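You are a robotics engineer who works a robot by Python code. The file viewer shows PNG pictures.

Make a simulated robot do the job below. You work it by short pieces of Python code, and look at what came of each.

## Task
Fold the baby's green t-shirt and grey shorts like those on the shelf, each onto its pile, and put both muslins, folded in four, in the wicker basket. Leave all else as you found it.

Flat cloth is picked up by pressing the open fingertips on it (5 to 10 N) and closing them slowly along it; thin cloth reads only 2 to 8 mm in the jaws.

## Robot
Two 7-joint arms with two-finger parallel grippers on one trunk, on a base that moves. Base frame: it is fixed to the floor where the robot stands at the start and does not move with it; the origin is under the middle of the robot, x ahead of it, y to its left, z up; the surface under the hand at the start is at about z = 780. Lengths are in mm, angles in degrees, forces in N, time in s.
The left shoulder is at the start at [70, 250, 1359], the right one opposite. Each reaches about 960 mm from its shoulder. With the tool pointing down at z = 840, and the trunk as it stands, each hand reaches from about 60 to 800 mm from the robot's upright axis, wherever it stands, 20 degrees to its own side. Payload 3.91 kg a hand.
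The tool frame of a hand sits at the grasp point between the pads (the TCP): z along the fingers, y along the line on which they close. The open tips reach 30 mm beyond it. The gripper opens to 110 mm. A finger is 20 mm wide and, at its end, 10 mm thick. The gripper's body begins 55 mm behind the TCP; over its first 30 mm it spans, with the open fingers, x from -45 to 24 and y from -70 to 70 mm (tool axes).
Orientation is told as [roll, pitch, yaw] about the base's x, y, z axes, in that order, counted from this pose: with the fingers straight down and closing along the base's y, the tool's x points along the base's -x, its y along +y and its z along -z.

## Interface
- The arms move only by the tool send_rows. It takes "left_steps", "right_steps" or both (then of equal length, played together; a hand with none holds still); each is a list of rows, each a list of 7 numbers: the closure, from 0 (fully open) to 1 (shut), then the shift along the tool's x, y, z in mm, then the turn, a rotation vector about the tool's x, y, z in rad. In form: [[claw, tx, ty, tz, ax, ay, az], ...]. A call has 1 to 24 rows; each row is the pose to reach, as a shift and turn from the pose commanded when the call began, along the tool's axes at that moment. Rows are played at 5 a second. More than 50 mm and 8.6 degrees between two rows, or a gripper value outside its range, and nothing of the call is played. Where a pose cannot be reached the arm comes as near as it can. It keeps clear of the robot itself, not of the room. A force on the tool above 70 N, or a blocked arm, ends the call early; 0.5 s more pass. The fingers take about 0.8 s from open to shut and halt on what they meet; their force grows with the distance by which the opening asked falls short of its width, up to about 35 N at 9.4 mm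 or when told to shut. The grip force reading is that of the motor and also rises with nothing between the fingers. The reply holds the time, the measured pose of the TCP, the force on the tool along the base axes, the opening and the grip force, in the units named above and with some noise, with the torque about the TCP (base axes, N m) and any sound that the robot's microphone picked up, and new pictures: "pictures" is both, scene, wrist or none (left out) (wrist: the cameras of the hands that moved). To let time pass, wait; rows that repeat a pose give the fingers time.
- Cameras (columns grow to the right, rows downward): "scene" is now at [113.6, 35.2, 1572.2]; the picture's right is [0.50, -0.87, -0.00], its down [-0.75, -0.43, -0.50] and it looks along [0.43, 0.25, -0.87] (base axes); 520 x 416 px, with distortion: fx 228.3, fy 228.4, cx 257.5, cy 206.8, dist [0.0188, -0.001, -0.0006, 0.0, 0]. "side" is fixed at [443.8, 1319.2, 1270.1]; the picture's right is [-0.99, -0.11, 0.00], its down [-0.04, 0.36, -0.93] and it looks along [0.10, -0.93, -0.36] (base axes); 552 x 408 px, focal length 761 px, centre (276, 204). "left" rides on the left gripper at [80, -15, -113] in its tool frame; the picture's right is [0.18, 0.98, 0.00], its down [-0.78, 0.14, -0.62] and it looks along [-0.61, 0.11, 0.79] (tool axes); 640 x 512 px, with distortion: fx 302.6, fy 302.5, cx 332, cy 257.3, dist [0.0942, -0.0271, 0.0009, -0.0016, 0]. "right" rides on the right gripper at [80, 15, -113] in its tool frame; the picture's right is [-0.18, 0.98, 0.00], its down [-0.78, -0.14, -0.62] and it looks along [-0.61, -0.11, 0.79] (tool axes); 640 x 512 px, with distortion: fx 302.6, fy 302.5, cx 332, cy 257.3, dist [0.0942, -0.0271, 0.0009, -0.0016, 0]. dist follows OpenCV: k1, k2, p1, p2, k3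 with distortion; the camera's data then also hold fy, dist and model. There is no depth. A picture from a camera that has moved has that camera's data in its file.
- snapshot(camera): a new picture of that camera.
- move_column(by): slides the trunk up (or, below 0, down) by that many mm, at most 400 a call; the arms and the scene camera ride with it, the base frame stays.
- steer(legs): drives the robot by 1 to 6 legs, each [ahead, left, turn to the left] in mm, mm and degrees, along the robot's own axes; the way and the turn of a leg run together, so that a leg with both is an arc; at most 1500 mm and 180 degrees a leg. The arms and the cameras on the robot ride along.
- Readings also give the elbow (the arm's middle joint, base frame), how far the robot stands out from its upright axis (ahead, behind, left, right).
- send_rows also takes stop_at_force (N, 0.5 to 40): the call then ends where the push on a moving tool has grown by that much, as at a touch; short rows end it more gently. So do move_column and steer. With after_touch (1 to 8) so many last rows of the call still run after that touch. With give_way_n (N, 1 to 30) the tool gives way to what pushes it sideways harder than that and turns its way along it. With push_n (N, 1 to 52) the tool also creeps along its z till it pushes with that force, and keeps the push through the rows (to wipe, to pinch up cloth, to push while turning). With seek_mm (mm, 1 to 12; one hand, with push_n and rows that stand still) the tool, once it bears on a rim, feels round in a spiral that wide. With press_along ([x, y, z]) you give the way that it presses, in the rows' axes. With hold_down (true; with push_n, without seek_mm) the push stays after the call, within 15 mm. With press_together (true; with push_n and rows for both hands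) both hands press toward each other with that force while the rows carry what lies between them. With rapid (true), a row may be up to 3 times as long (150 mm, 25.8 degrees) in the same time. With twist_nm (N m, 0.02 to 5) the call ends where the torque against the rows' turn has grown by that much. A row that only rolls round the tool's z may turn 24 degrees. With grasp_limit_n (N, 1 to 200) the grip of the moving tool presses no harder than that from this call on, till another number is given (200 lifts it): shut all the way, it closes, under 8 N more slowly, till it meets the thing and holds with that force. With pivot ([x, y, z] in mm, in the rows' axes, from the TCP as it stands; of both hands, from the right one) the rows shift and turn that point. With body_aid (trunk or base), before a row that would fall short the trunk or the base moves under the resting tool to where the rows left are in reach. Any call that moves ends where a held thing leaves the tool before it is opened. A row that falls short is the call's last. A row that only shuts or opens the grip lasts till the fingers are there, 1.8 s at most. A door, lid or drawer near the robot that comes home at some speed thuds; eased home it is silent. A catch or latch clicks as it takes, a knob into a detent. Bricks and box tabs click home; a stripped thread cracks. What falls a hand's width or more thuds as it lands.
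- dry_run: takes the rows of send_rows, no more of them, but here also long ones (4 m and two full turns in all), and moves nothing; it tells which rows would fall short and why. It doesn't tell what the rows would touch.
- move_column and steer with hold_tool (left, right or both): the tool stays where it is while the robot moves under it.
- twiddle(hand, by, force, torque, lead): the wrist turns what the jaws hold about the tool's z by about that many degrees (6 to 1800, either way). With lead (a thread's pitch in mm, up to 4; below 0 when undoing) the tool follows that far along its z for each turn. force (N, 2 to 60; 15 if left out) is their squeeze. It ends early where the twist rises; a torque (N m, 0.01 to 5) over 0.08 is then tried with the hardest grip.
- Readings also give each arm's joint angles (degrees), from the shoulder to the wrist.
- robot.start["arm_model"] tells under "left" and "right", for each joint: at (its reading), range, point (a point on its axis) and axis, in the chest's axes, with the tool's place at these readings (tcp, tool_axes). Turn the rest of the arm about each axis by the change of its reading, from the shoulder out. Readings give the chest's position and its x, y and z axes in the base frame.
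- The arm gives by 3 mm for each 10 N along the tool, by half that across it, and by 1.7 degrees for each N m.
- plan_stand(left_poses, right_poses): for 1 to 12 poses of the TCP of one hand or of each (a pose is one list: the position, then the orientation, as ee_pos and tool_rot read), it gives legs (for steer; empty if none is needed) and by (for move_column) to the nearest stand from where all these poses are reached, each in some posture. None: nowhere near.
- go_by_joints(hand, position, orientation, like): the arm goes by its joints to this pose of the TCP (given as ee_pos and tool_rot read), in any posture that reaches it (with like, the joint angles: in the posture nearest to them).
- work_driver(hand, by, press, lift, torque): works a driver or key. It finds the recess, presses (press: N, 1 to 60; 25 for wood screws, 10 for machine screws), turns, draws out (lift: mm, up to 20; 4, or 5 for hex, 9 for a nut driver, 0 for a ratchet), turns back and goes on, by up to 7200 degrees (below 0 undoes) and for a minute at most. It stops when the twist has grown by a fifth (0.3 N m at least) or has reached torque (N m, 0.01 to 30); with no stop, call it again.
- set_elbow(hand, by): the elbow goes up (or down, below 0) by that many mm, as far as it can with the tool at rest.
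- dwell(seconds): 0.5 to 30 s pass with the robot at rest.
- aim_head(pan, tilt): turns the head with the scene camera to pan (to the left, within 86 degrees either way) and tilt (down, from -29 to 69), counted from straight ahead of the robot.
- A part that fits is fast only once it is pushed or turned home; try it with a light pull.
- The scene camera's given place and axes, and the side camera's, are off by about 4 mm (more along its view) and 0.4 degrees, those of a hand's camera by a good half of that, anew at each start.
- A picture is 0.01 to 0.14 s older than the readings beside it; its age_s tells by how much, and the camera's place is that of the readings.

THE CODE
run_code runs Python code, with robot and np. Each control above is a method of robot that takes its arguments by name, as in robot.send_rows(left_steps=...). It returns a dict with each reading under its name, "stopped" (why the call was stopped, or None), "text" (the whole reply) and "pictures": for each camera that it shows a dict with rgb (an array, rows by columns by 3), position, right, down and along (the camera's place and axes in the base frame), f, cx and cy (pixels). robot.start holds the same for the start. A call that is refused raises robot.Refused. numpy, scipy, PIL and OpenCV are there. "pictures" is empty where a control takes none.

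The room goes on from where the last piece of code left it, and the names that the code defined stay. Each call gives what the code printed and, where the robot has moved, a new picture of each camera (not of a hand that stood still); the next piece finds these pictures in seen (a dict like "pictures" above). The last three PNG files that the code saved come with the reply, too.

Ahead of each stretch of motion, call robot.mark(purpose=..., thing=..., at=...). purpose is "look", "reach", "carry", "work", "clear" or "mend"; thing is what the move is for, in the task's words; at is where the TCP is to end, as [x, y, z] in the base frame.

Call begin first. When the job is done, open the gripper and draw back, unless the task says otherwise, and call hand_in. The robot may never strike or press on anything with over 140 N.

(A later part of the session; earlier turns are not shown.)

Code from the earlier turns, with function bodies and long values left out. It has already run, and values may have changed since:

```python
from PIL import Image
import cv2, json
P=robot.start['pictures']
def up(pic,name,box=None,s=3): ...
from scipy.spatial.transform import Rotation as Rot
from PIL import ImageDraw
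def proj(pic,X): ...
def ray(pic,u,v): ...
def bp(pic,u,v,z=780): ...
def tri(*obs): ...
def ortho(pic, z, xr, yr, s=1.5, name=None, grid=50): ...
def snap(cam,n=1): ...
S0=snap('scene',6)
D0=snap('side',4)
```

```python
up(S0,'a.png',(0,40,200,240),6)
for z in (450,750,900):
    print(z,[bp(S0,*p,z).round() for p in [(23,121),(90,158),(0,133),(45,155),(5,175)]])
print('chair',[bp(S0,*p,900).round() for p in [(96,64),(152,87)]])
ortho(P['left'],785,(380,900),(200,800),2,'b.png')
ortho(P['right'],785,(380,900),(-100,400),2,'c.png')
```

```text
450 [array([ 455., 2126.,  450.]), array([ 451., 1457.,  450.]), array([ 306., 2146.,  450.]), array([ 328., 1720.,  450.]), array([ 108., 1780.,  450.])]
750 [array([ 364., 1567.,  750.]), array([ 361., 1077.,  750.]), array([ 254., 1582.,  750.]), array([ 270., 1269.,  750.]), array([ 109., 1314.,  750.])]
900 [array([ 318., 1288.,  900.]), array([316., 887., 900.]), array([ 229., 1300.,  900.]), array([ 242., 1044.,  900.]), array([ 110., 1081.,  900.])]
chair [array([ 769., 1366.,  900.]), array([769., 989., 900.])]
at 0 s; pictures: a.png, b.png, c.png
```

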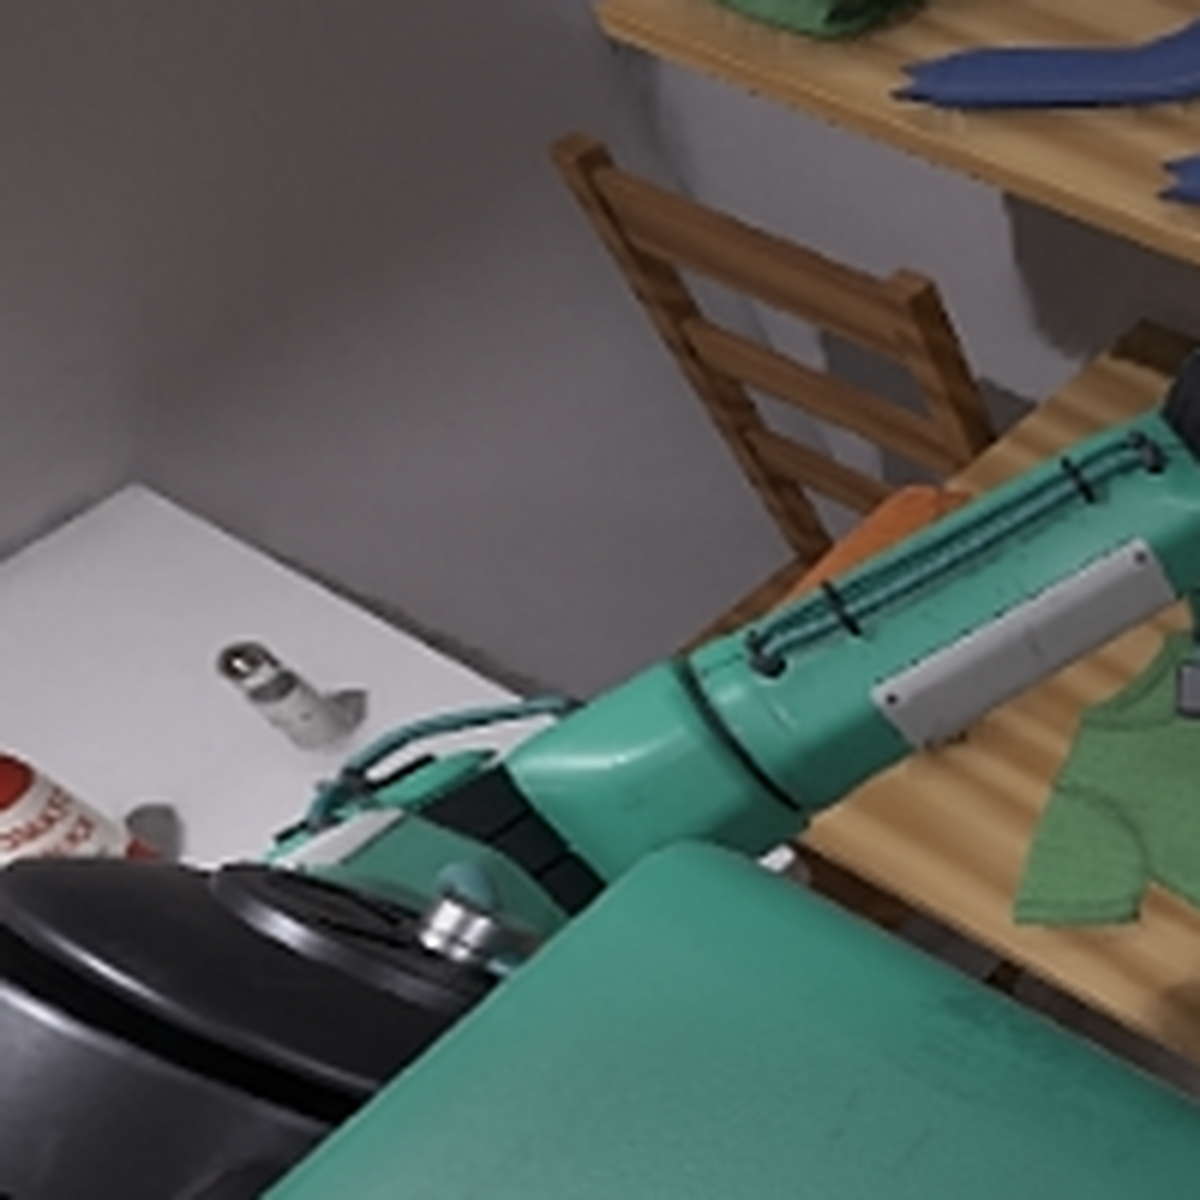

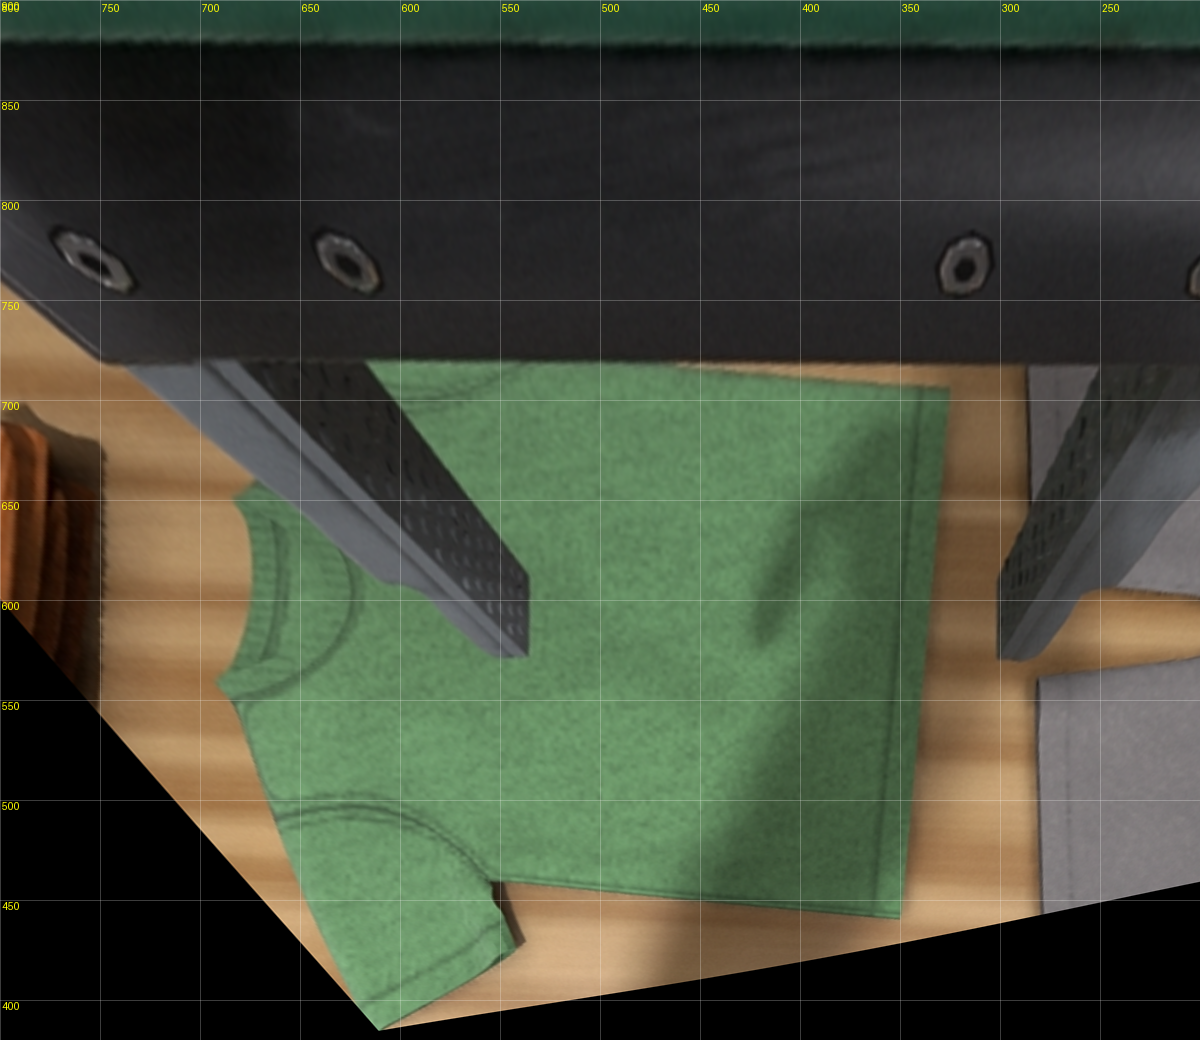

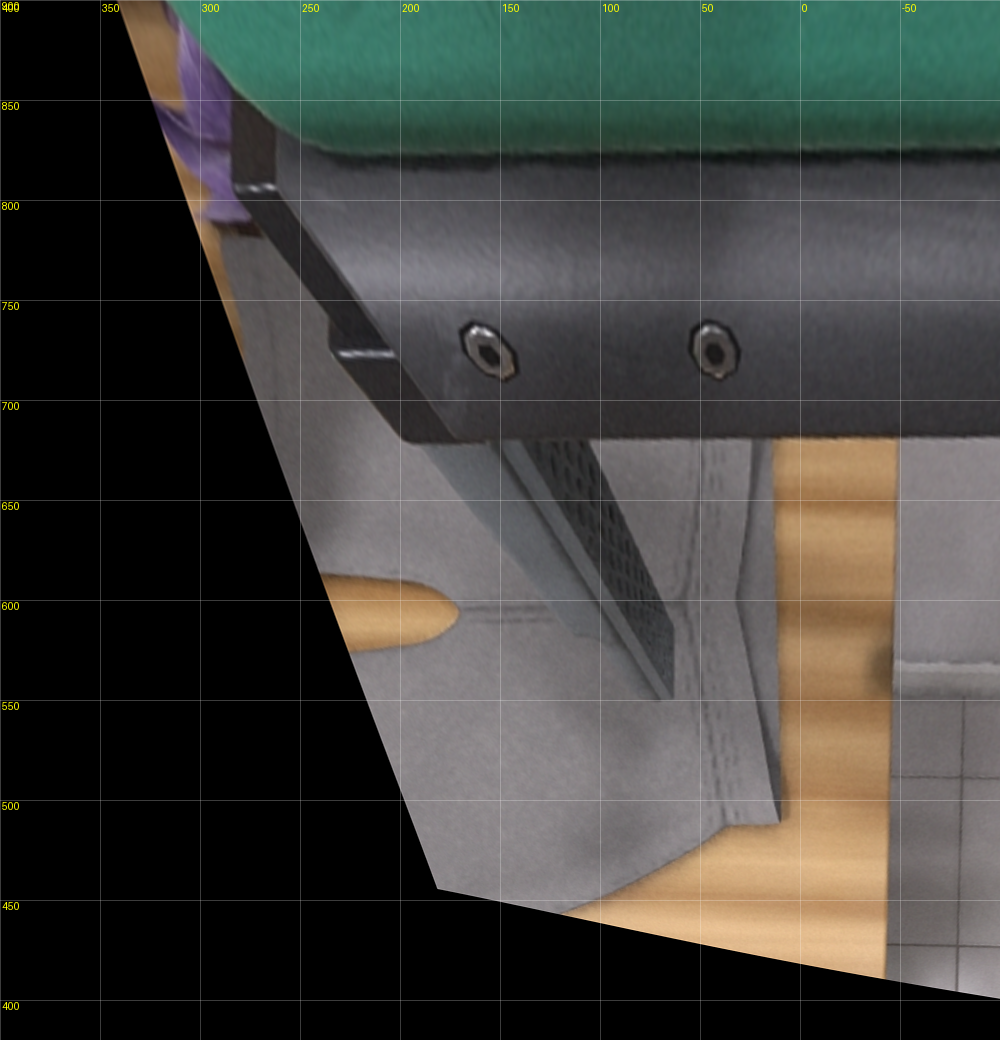

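```python
print(bp(S0,131.7,181.7,750).round())
robot.mark(purpose="look",thing="way along the table",at=[508,407,973])
r=robot.aim_head(pan=75,tilt=50)
S1=r['pictures']['scene']
up(S1,'a.png',None,2.5)
```

```text
[357. 811. 750.]
at 2 s; pictures: scene, side, a.png
```

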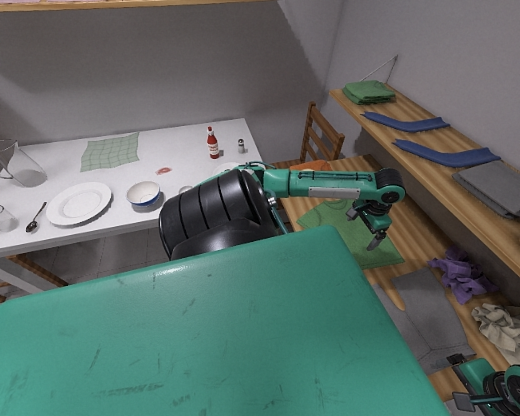

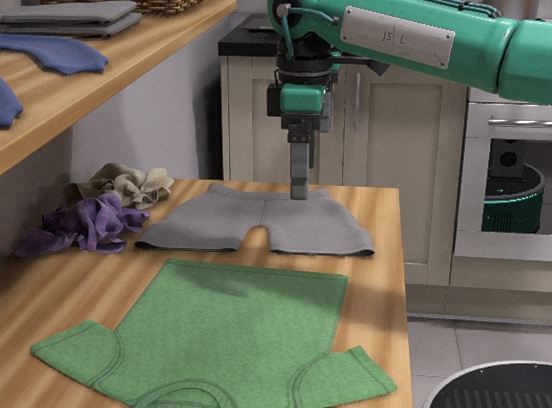

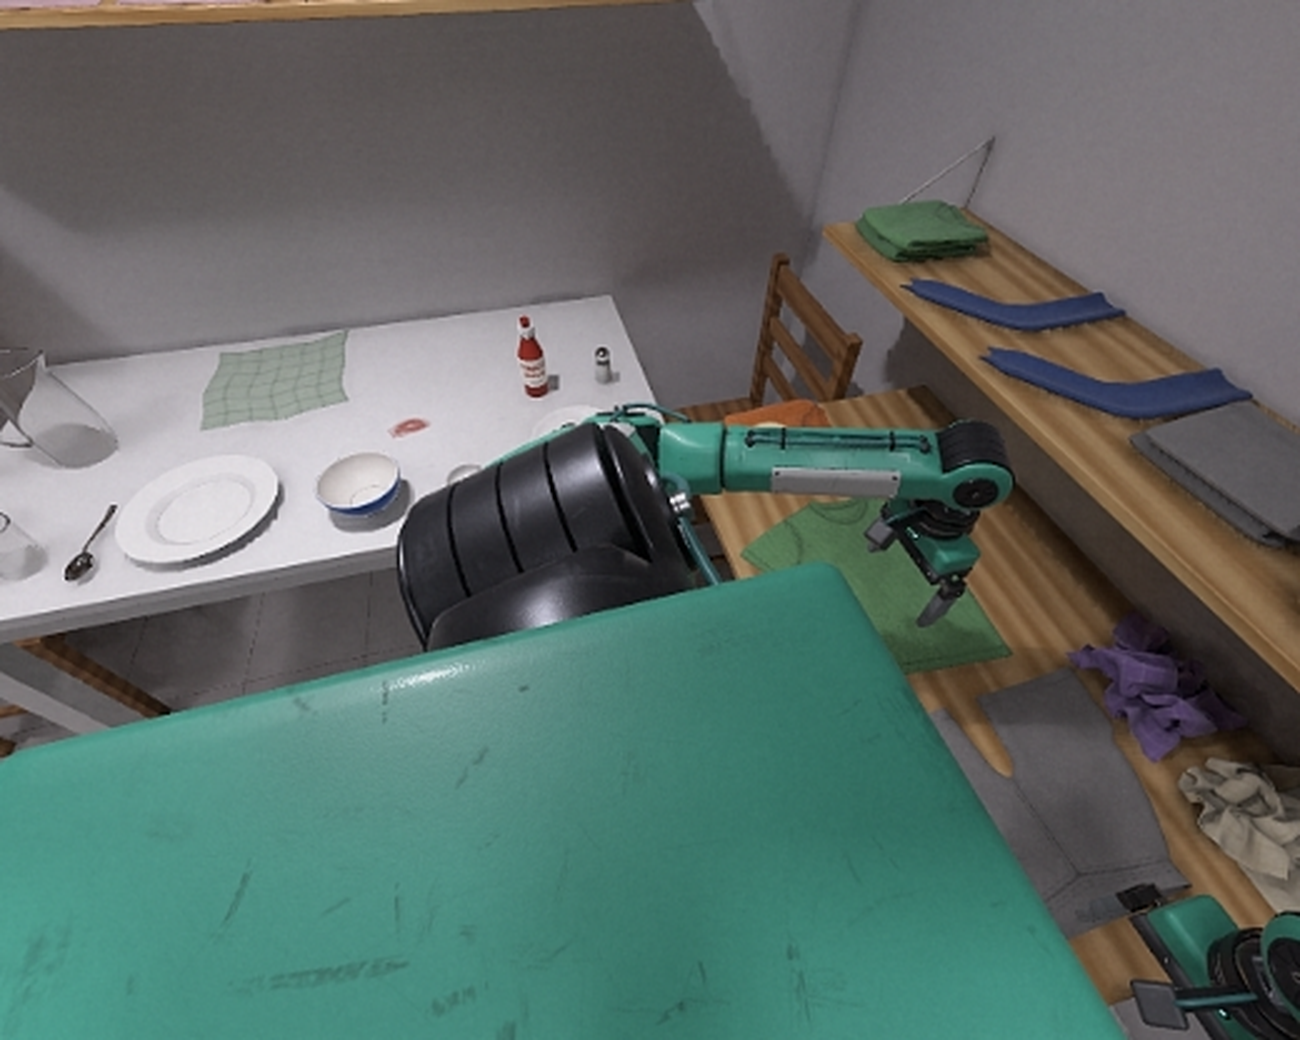

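```python
robot.mark(purpose="reach",thing="green t-shirt",at=[508,837,973])
r=robot.steer(legs=[[0,430,0]])
print(r['text'])
r=robot.aim_head(pan=8,tilt=48)
S2=snap('scene',8)
up(S2,'a.png',(60,40,460,330),3.6)
u,v=proj(S2,[780,900,1165]); up(S2,'b.png',(int(u-45),int(v-35),int(u+45),int(v+35)),14)
ortho(S2,785,(300,1000),(0,1000),1.3,'c.png')
```

```text
t: 5.0
left_ee_pos: [507.9, 834.2, 972.7]
left_tool_rot: [0.0, 0.2, 0.0]
left_force: [-0.1, 0.1, 0.0]
left_wrist_torque: [-0.02, -0.01, -0.01]
left_grip_width: 110.0
left_grip_force: 0.1
left_joint angles: [18.6, 51.2, -23.7, 105.0, 54.3, -98.6, 26.8]
left_elbow: [169.0, 984.0, 1122.0]
right_ee_pos: [501.6, 402.0, 936.1]
right_tool_rot: [-0.4, 0.1, -0.4]
right_force: [0.5, 0.3, 0.2]
right_wrist_torque: [-0.04, 0.08, -0.01]
right_grip_width: 110.0
right_grip_force: 0.1
right_joint angles: [44.9, 18.8, -69.0, 97.9, 48.1, -97.9, 68.4]
right_elbow: [346.0, 65.9, 1092.0]
trunk travel left (down, up): [-794.0, 146.0]
robot x, y, heading: [0.9, 426.0, -0.0]
stands out: [560.0, 290.0, 640.0, 430.0]
chest position: [4.4, 429.1, 1359.0]
chest axes: [[1.0, -0.0004, -0.0033], [0.0004, 1.0, -0.0012], [0.0033, 0.0012, 1.0]]
head pan, tilt: [75.0, 49.9]
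at 7 s; pictures: scene, right, left, side, a.png, b.png, c.png
```

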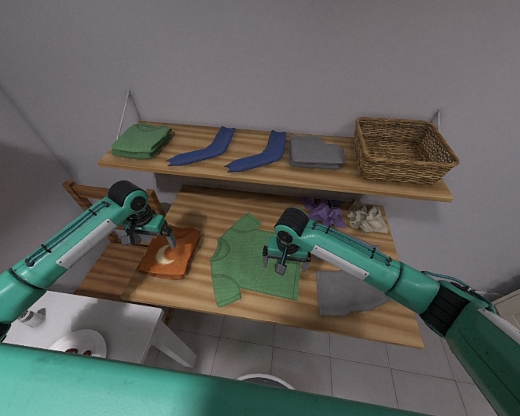

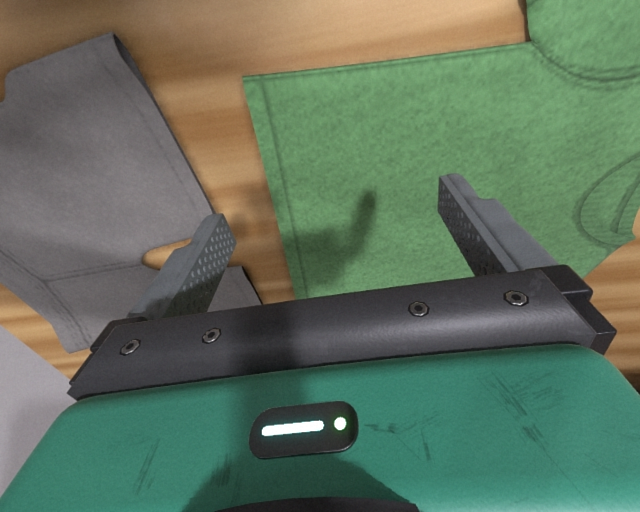

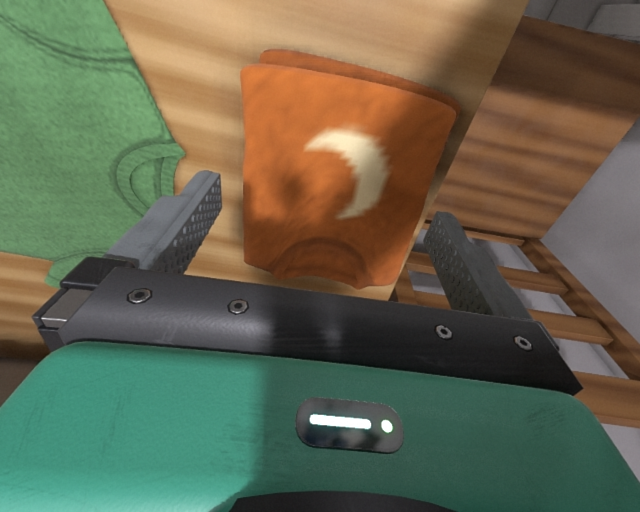

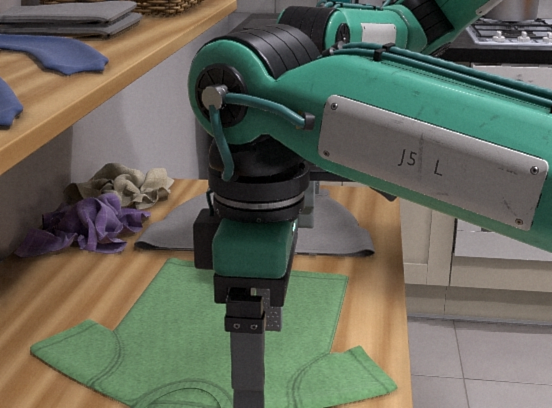

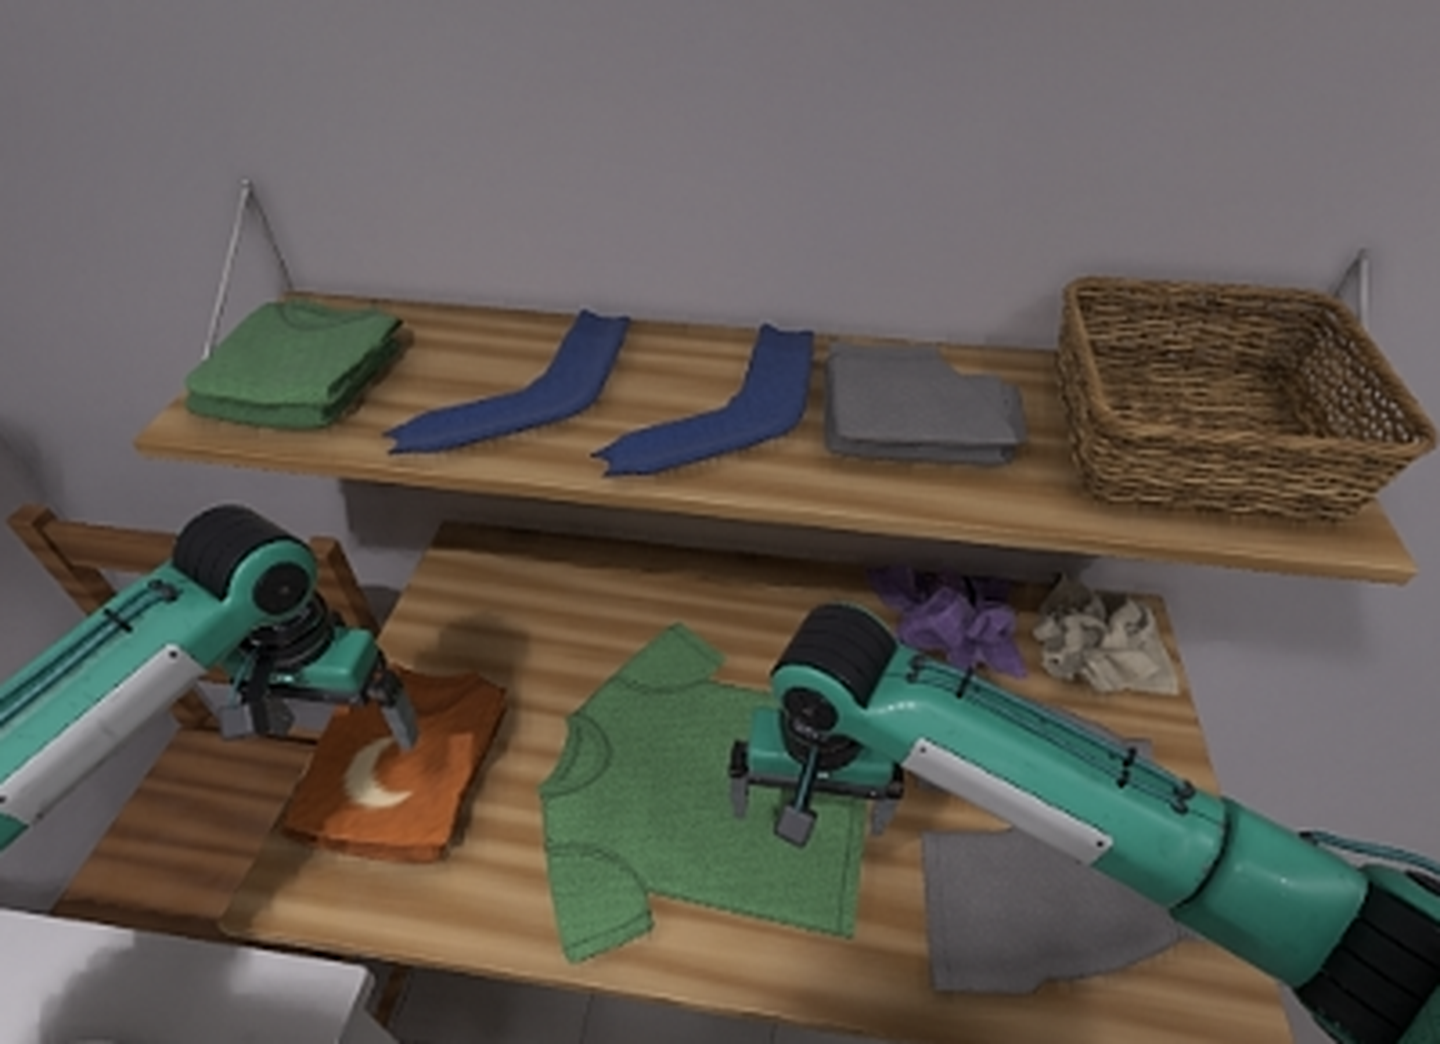

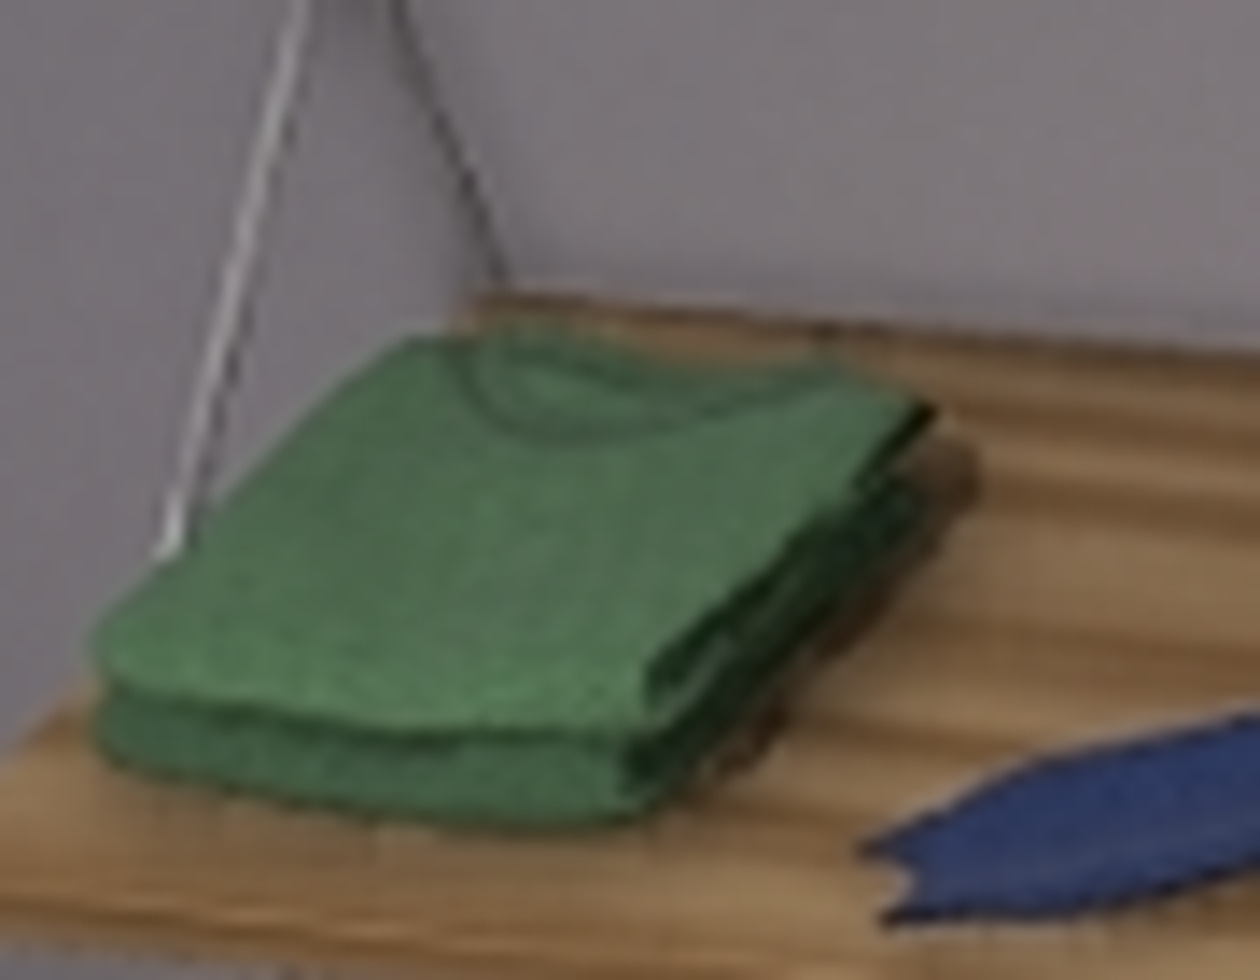

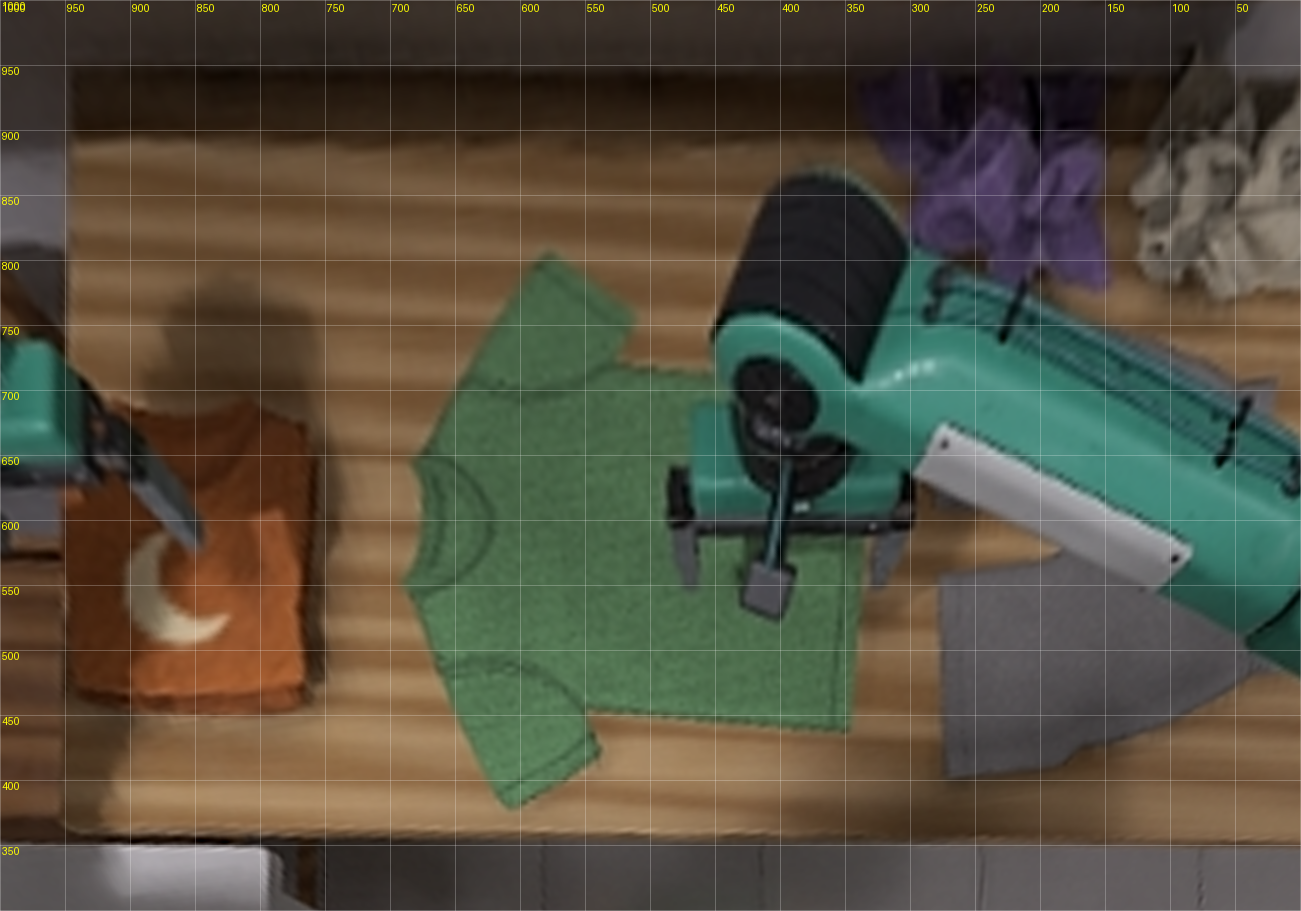

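```python
ou,ov=int(u-45),int(v-35)
def c0(a,b): return (S0,100+a/7-.43,b/7-.43)
def c2(a,b): return (S2,ou+a/14-.46,ov+b/14-.46)
for n,a,b in [('neckR',(435,130),(828,358)),('shR',(482,162),(928,402)),('frontR top',(272,243),(645,672)),('frontL',(78,190),(92,640)),('botR',(265,322),(640,820)),('shL',(262,85),(405,340)),('mid fold R',(270,272),(640,738)),('shelf backL',(365,88),(500,292))]:
    print(n,tri(c0(*a),c2(*b)))
def b0(a,b): return (S0,230+a/7-.43,25+b/7-.43)
def a2(a,b): return (S2,60+a/3.6-.36,40+b/3.6-.36)
for n,a,b in [('waistR',(487,232),(937,346)),('waistL',(293,192),(830,347)),('frontL',(160,350),(829,432)),('frontR',(487,440),(1005,440)),('hemR',(562,322),(1015,380)),
  ('bask backL',(790,125),(1075,283)),('bask backR',(1318,258),(1325,298)),('bask frontL',(580,405),(1105,432)),('bask frontR',(1180,585),(1428,445)),('bask bot FL',(578,590),(1092,500)),('bask bot FR',(1040,742),(1345,518))]:
    print(n,tri(b0(*a),a2(*b)))
ortho(S2,1170,(620,980),(750,1100),3,'a.png')
ortho(S2,1146,(620,980),(150,520),3,'b.png')
```

```text
neckR (array([ 870.3,  894.7, 1154.4]), [1.8, 1.8])
shR (array([ 878.5,  874.8, 1140. ]), [0.9, 0.9])
frontR top (array([ 727.2,  877.9, 1155.9]), [0.0, 0.0])
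frontL (array([ 725.2, 1016.8, 1150.8]), [1.2, 1.2])
botR (array([ 706. ,  879.3, 1128.6]), [0.5, 0.5])
shL (array([ 850.2,  999.2, 1161. ]), [2.2, 2.2])
mid fold R (array([ 720. ,  880. , 1143.9]), [1.3, 1.3])
shelf backL (array([ 957.8, 1045.3, 1116.3]), [1.4, 1.4])
waistR (array([ 897.9,  320.8, 1145.4]), [0.2, 0.2])
waistL (array([ 897. ,  426.1, 1137.1]), [0.8, 0.8])
frontL (array([ 755.9,  420.5, 1133.8]), [0.8, 0.8])
frontR (array([ 775.1,  261.4, 1128.4]), [0.3, 0.3])
hemR (array([ 830.6,  254.5, 1155.3]), [0.2, 0.2])
bask backL (array([ 932.6,  201. , 1202.4]), [1.2, 1.2])
bask backR (array([ 929.8,  -20.7, 1203.9]), [1.8, 1.8])
bask frontL (array([ 713. ,  205.7, 1191.8]), [3.3, 3.3])
bask frontR (array([ 708.7,  -21.2, 1201.2]), [0.1, 0.1])
bask bot FL (array([ 718. ,  189.8, 1115. ]), [0.6, 0.6])
bask bot FR (array([ 713.2,   -7.8, 1122.3]), [0.3, 0.3])
at 7 s; pictures: a.png, b.png
```

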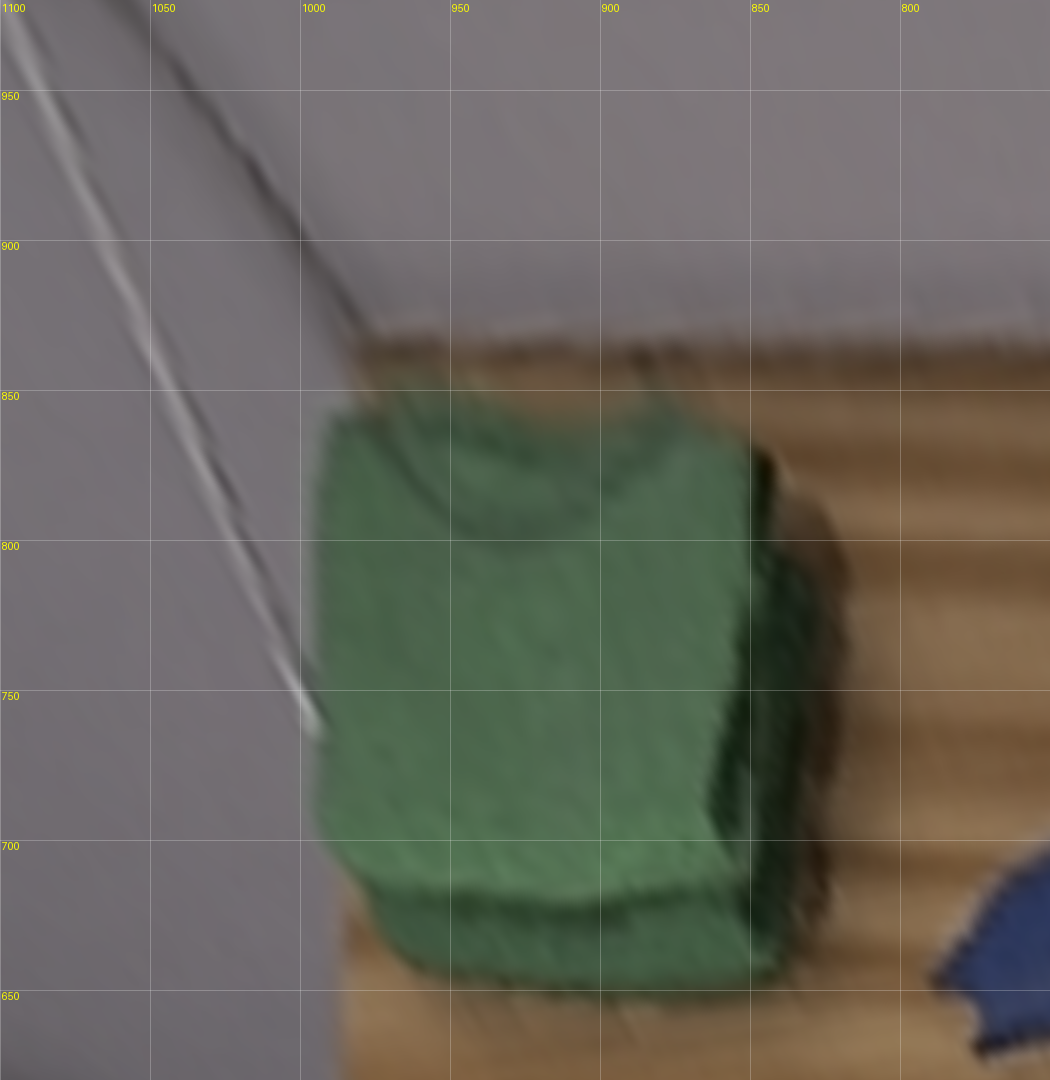

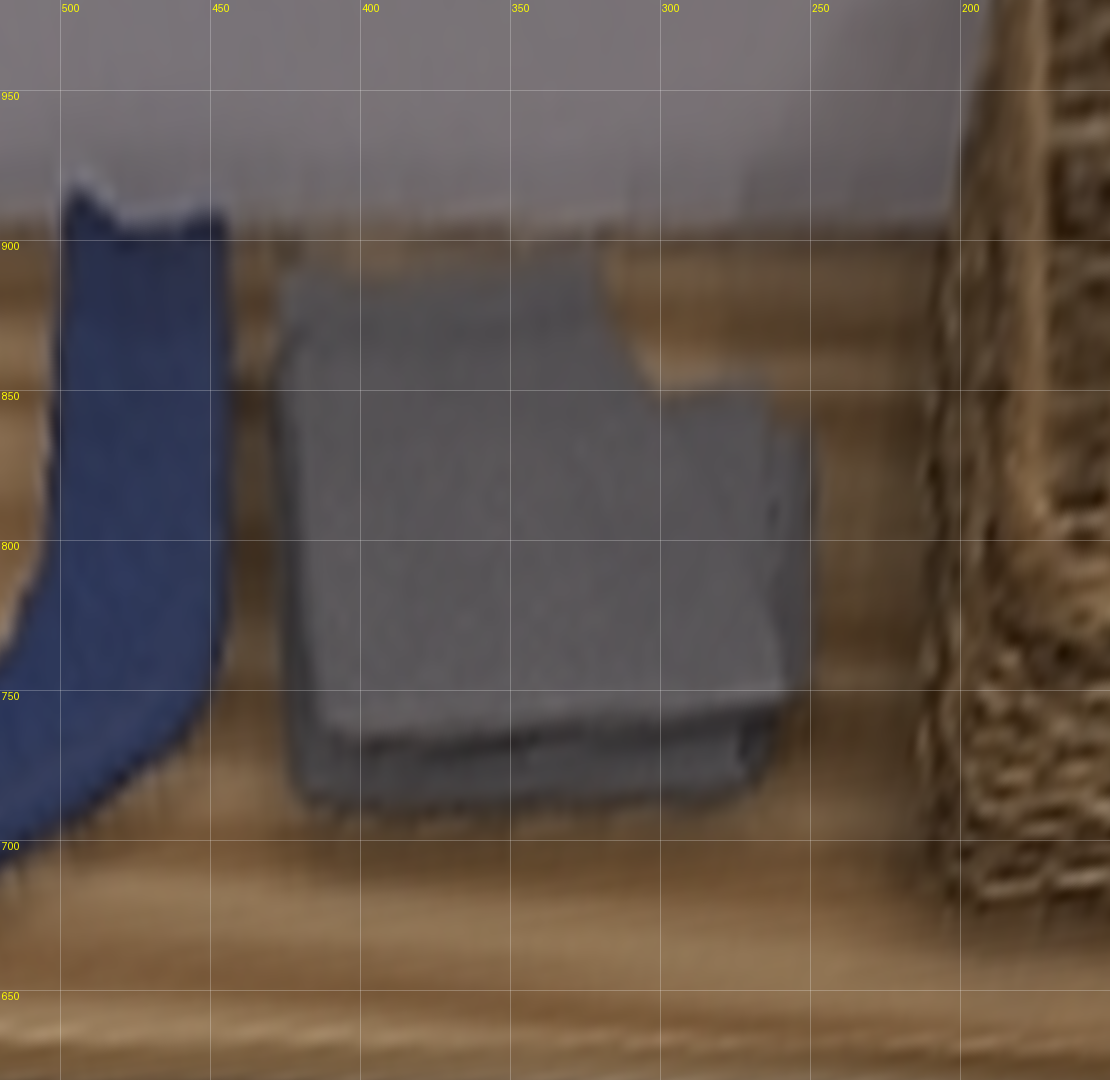

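```python
from scipy.spatial.transform import Slerp
from scipy.interpolate import PchipInterpolator
R0=np.diag([-1.,1,-1])
def RM(rpy): return Rot.from_euler('xyz',rpy,degrees=True).as_matrix()@R0
def RPY(R): return Rot.from_matrix(R@R0).as_euler('xyz',degrees=True)
def ori(yaw=0,tilt=0,head=0):
    # yaw about the fingers; then fingers leaned by tilt toward the compass direction head (0=+x, 90=+y)
    h=np.radians(head); ax=np.array([np.sin(h),-np.cos(h),0])
    return Rot.from_rotvec(ax*np.radians(tilt)).as_matrix()@RM([0,0,yaw])
ST={'r':r}
CL={'left':0.,'right':0.}
def cw(w): return float(np.clip(1-w/110,0,1))
def pose(h): return np.array(ST['r'][h+'_ee_pos'],float),RM(ST['r'][h+'_tool_rot'])
def show(r=None):
    r=r or ST['r']
    print('t',r['t'],'stopped:',r['stopped'],'chest z',r['chest position'][2])
    for h in ('left','right'):
        print(' ',h,r[h+'_ee_pos'],r[h+'_tool_rot'],'F',r[h+'_force'],'w',r[h+'_grip_width'],'g',r[h+'_grip_force'],'elb',r[h+'_elbow'],'J',np.round(r[h+'_joint angles']).tolist())
    known=('t:','left_','right_','trunk travel','robot x','stands out','chest','head pan')
    for l in r['text'].split('\n'):
        if not l.startswith(known) and l.strip(): print('  >',l)
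def plan(W,step=35,ang=7,n=None,ease=True):
    # W: {hand:[(pos,R,closure),...]} waypoints after the present pose; same count for both hands
    K={}
    for h,w in W.items():
        p,R=pose(h); L=[(p,R,CL[h])]
        for q in w:
            L.append((L[-1][0] if q[0] is None else np.array(q[0],float),L[-1][1] if q[1] is None else q[1],L[-1][2] if q[2] is None else q[2]))
        K[h]=L
    m=len(next(iter(K.values())))
    seg=[max(max(np.linalg.norm(L[i+1][0]-L[i][0])/step,np.degrees(Rot.from_matrix(L[i][1].T@L[i+1][1]).magnitude())/ang,abs(L[i+1][2]-L[i][2])/0.25,0.3) for L in K.values()) for i in range(m-1)]
    T=np.r_[0,np.cumsum(seg)]
    N=n or int(np.ceil(T[-1]+(1.0 if ease else 0)))
    w=np.ones(N)
    if ease and N>=3: w[0]=w[-1]=0.5
    ts=np.clip(np.cumsum(w)/w.sum()*T[-1],0,T[-1]); out={}
    for h,L in K.items():
        Pp=np.array([l[0] for l in L]); f=PchipInterpolator(T,Pp) if m>2 else (lambda t,Pp=Pp:Pp[0]+np.outer(t/T[-1],Pp[1]-Pp[0]))
        Rs=Slerp(T,Rot.from_matrix([l[1] for l in L]))(ts).as_matrix(); cs=np.interp(ts,T,[l[2] for l in L])
        out[h]=list(zip(f(ts),Rs,cs))
    return out
def torows(h,L,base=None):
    p,R=base or pose(h)
    return [[float(np.clip(c,0,1))]+(R.T@(q-p)).tolist()+Rot.from_matrix(R.T@Q).as_rotvec().tolist() for q,Q,c in L]
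def dbox(p,lo=(660,-45,1097),hi=(960,1050,1120)):
    return np.linalg.norm(np.maximum(0,np.maximum(np.array(lo)-p,p-np.array(hi))))
def clear(pl):
    for h,L in pl.items():
        sy=-15 if h=='left' else 15
        w=min(dbox(q-190*Q[:,2]) for q,Q,c in L); cam=[q+Q@[80,sy,-113] for q,Q,c in L]
        body=[q+Q@[x,y,z] for q,Q,c in L for x in(-45,24) for y in(-70,70) for z in(-55,-120)]
        tips=[q+Q@[x,y*(55*(1-c)+10),30] for q,Q,c in L for x in(-10,10) for y in(-1,1)]
        print(h,'rows',len(L),'wrist-shelf %.0f cam-shelf %.0f body-shelf %.0f | min z cam %.0f body %.0f tips %.0f'%(w,min(map(dbox,cam)),min(map(dbox,body)),min(c[2] for c in cam),min(b[2] for b in body),min(t[2] for t in tips)))
def dry(pl):
    clear(pl); kw={}
    for h,L in pl.items():
        if len(L)>24: L=[L[i] for i in np.linspace(0,len(L)-1,24).round().astype(int)]
        kw[h+'_steps']=torows(h,L)
    t=robot.dry_run(**kw)['text']; print(t[:900])
def run(pl,quiet=False,**kw):
    N=len(next(iter(pl.values()))); k=int(np.ceil(N/24)); cuts=np.linspace(0,N,k+1).round().astype(int)
    for a,b in zip(cuts[:-1],cuts[1:]):
        args={h+'_steps':torows(h,L[a:b]) for h,L in pl.items()}
        r=robot.send_rows(pictures='none',**args,**kw); ST['r']=r
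        for h,L in pl.items(): CL[h]=float(L[b-1][2])
        if r['stopped']: break
    if not quiet or r['stopped']: show()
    return r
Hc=np.array([573,337.5]); U=np.array([.083,.9966]); V=np.array([.9966,-.083])
def sp(u_,v_,z): return np.r_[Hc+U*u_+V*v_,z]
gL,gR=sp(315,-70,835),sp(19,-70,835)
oL,oR=ori(-94.8),ori(85.2)
pl=plan({'left':[((520,700,900),ori(-70),cw(60)),(gL,oL,cw(50))],'right':[((504,370,880),ori(62),cw(60)),(gR,oR,cw(50))]})
dry(pl)
```

```text
left rows 15 wrist-shelf 140 cam-shelf 197 body-shelf 75 | min z cam 948 body 890 tips 805
right rows 15 wrist-shelf 157 cam-shelf 229 body-shelf 102 | min z cam 948 body 890 tips 805
every row is in reach
at 7 s; pictures: scene, side
```

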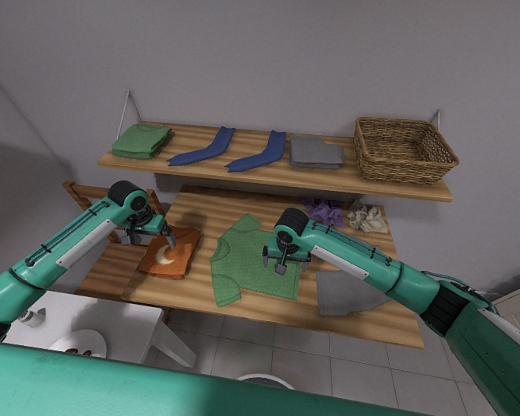

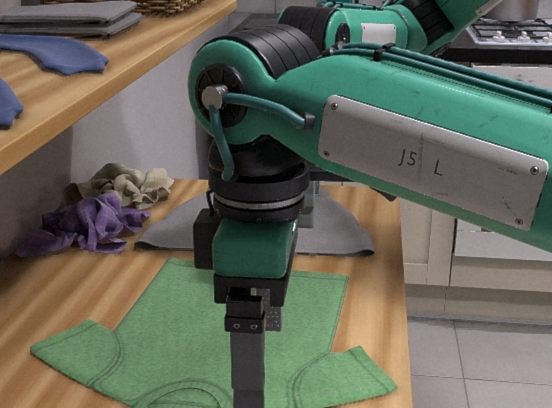

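```python
robot.mark(purpose="reach",thing="green t-shirt",at=gL.round().tolist())
r=run(pl)
```

```text
t 10.8 stopped: None chest z 1359.6
  left [528.1, 656.1, 836.3] [0.1, 0.3, -94.6] F [0.0, 0.0, 0.0] w 51.4 g 0.2 elb [252.1, 900.0, 1080.8] J [31.0, 36.0, -56.0, 92.0, 45.0, -84.0, -50.0]
  right [503.9, 362.0, 835.2] [-0.1, 0.1, 85.0] F [0.3, 0.1, 0.2] w 49.8 g 0.1 elb [357.0, 33.0, 1121.9] J [50.0, 24.0, -87.0, 90.0, 53.0, -77.0, -16.0]
  > left joints allow a turn about the tool's z of: [130.0, -270.0]
  > right joints allow a turn about the tool's z of: [230.0, -170.0]
at 11 s; pictures: scene, right, left, side
```

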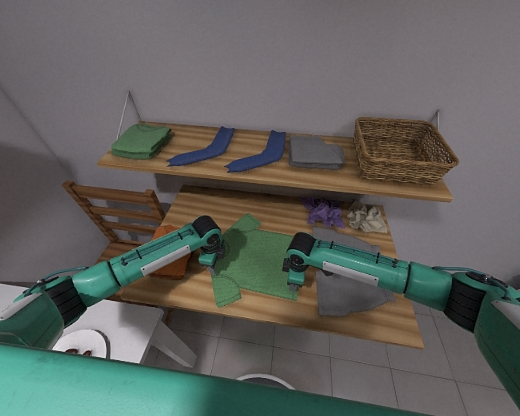

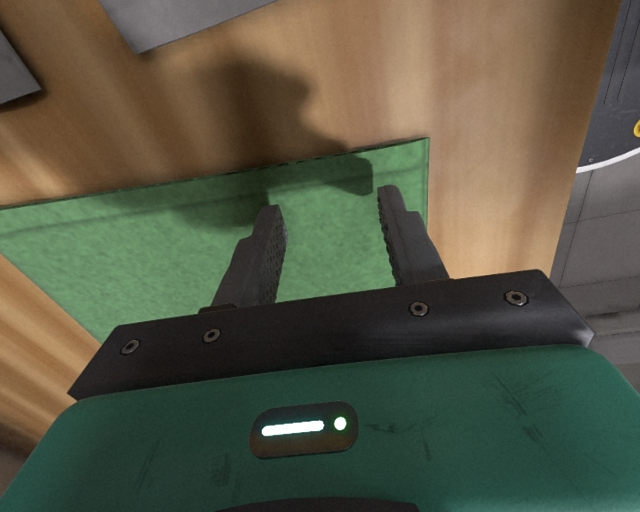

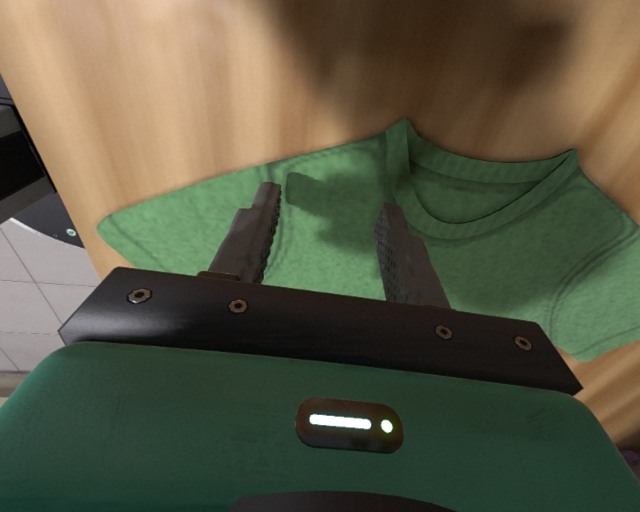

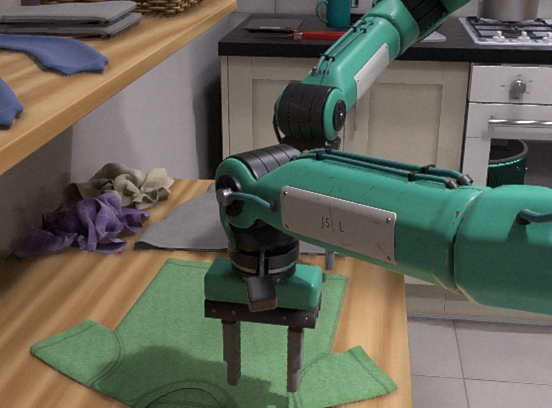

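```python
def marks(pic,z,xr,yr,s,name,pts=(),polys=(),grid=50):
    ortho(pic,z,xr,yr,s,name,grid); I=Image.open(name); D=ImageDraw.Draw(I)
    f=lambda p:((yr[1]-p[1])*s,(xr[1]-p[0])*s)
    for p in pts:
        a,b=f(p); D.ellipse([a-4,b-4,a+4,b+4],outline=(255,0,0),width=2)
    for P_ in polys: D.line([f(p) for p in list(P_)+[P_[0]]],fill=(255,0,0),width=1)
    I.save(name)
def feet(p,R,w):
    return [[p+R@[x,s*y,30] for x,y in((-10,w/2),(10,w/2),(10,w/2+10),(-10,w/2+10))] for s in(-1,1)]
marks(seen['left'],785,(380,720),(520,760),3.5,'a.png',polys=feet(*pose('left'),50),grid=25)
marks(seen['right'],785,(380,720),(250,490),3.5,'b.png',polys=feet(*pose('right'),50),grid=25)
```

```text
at 11 s; pictures: a.png, b.png
```

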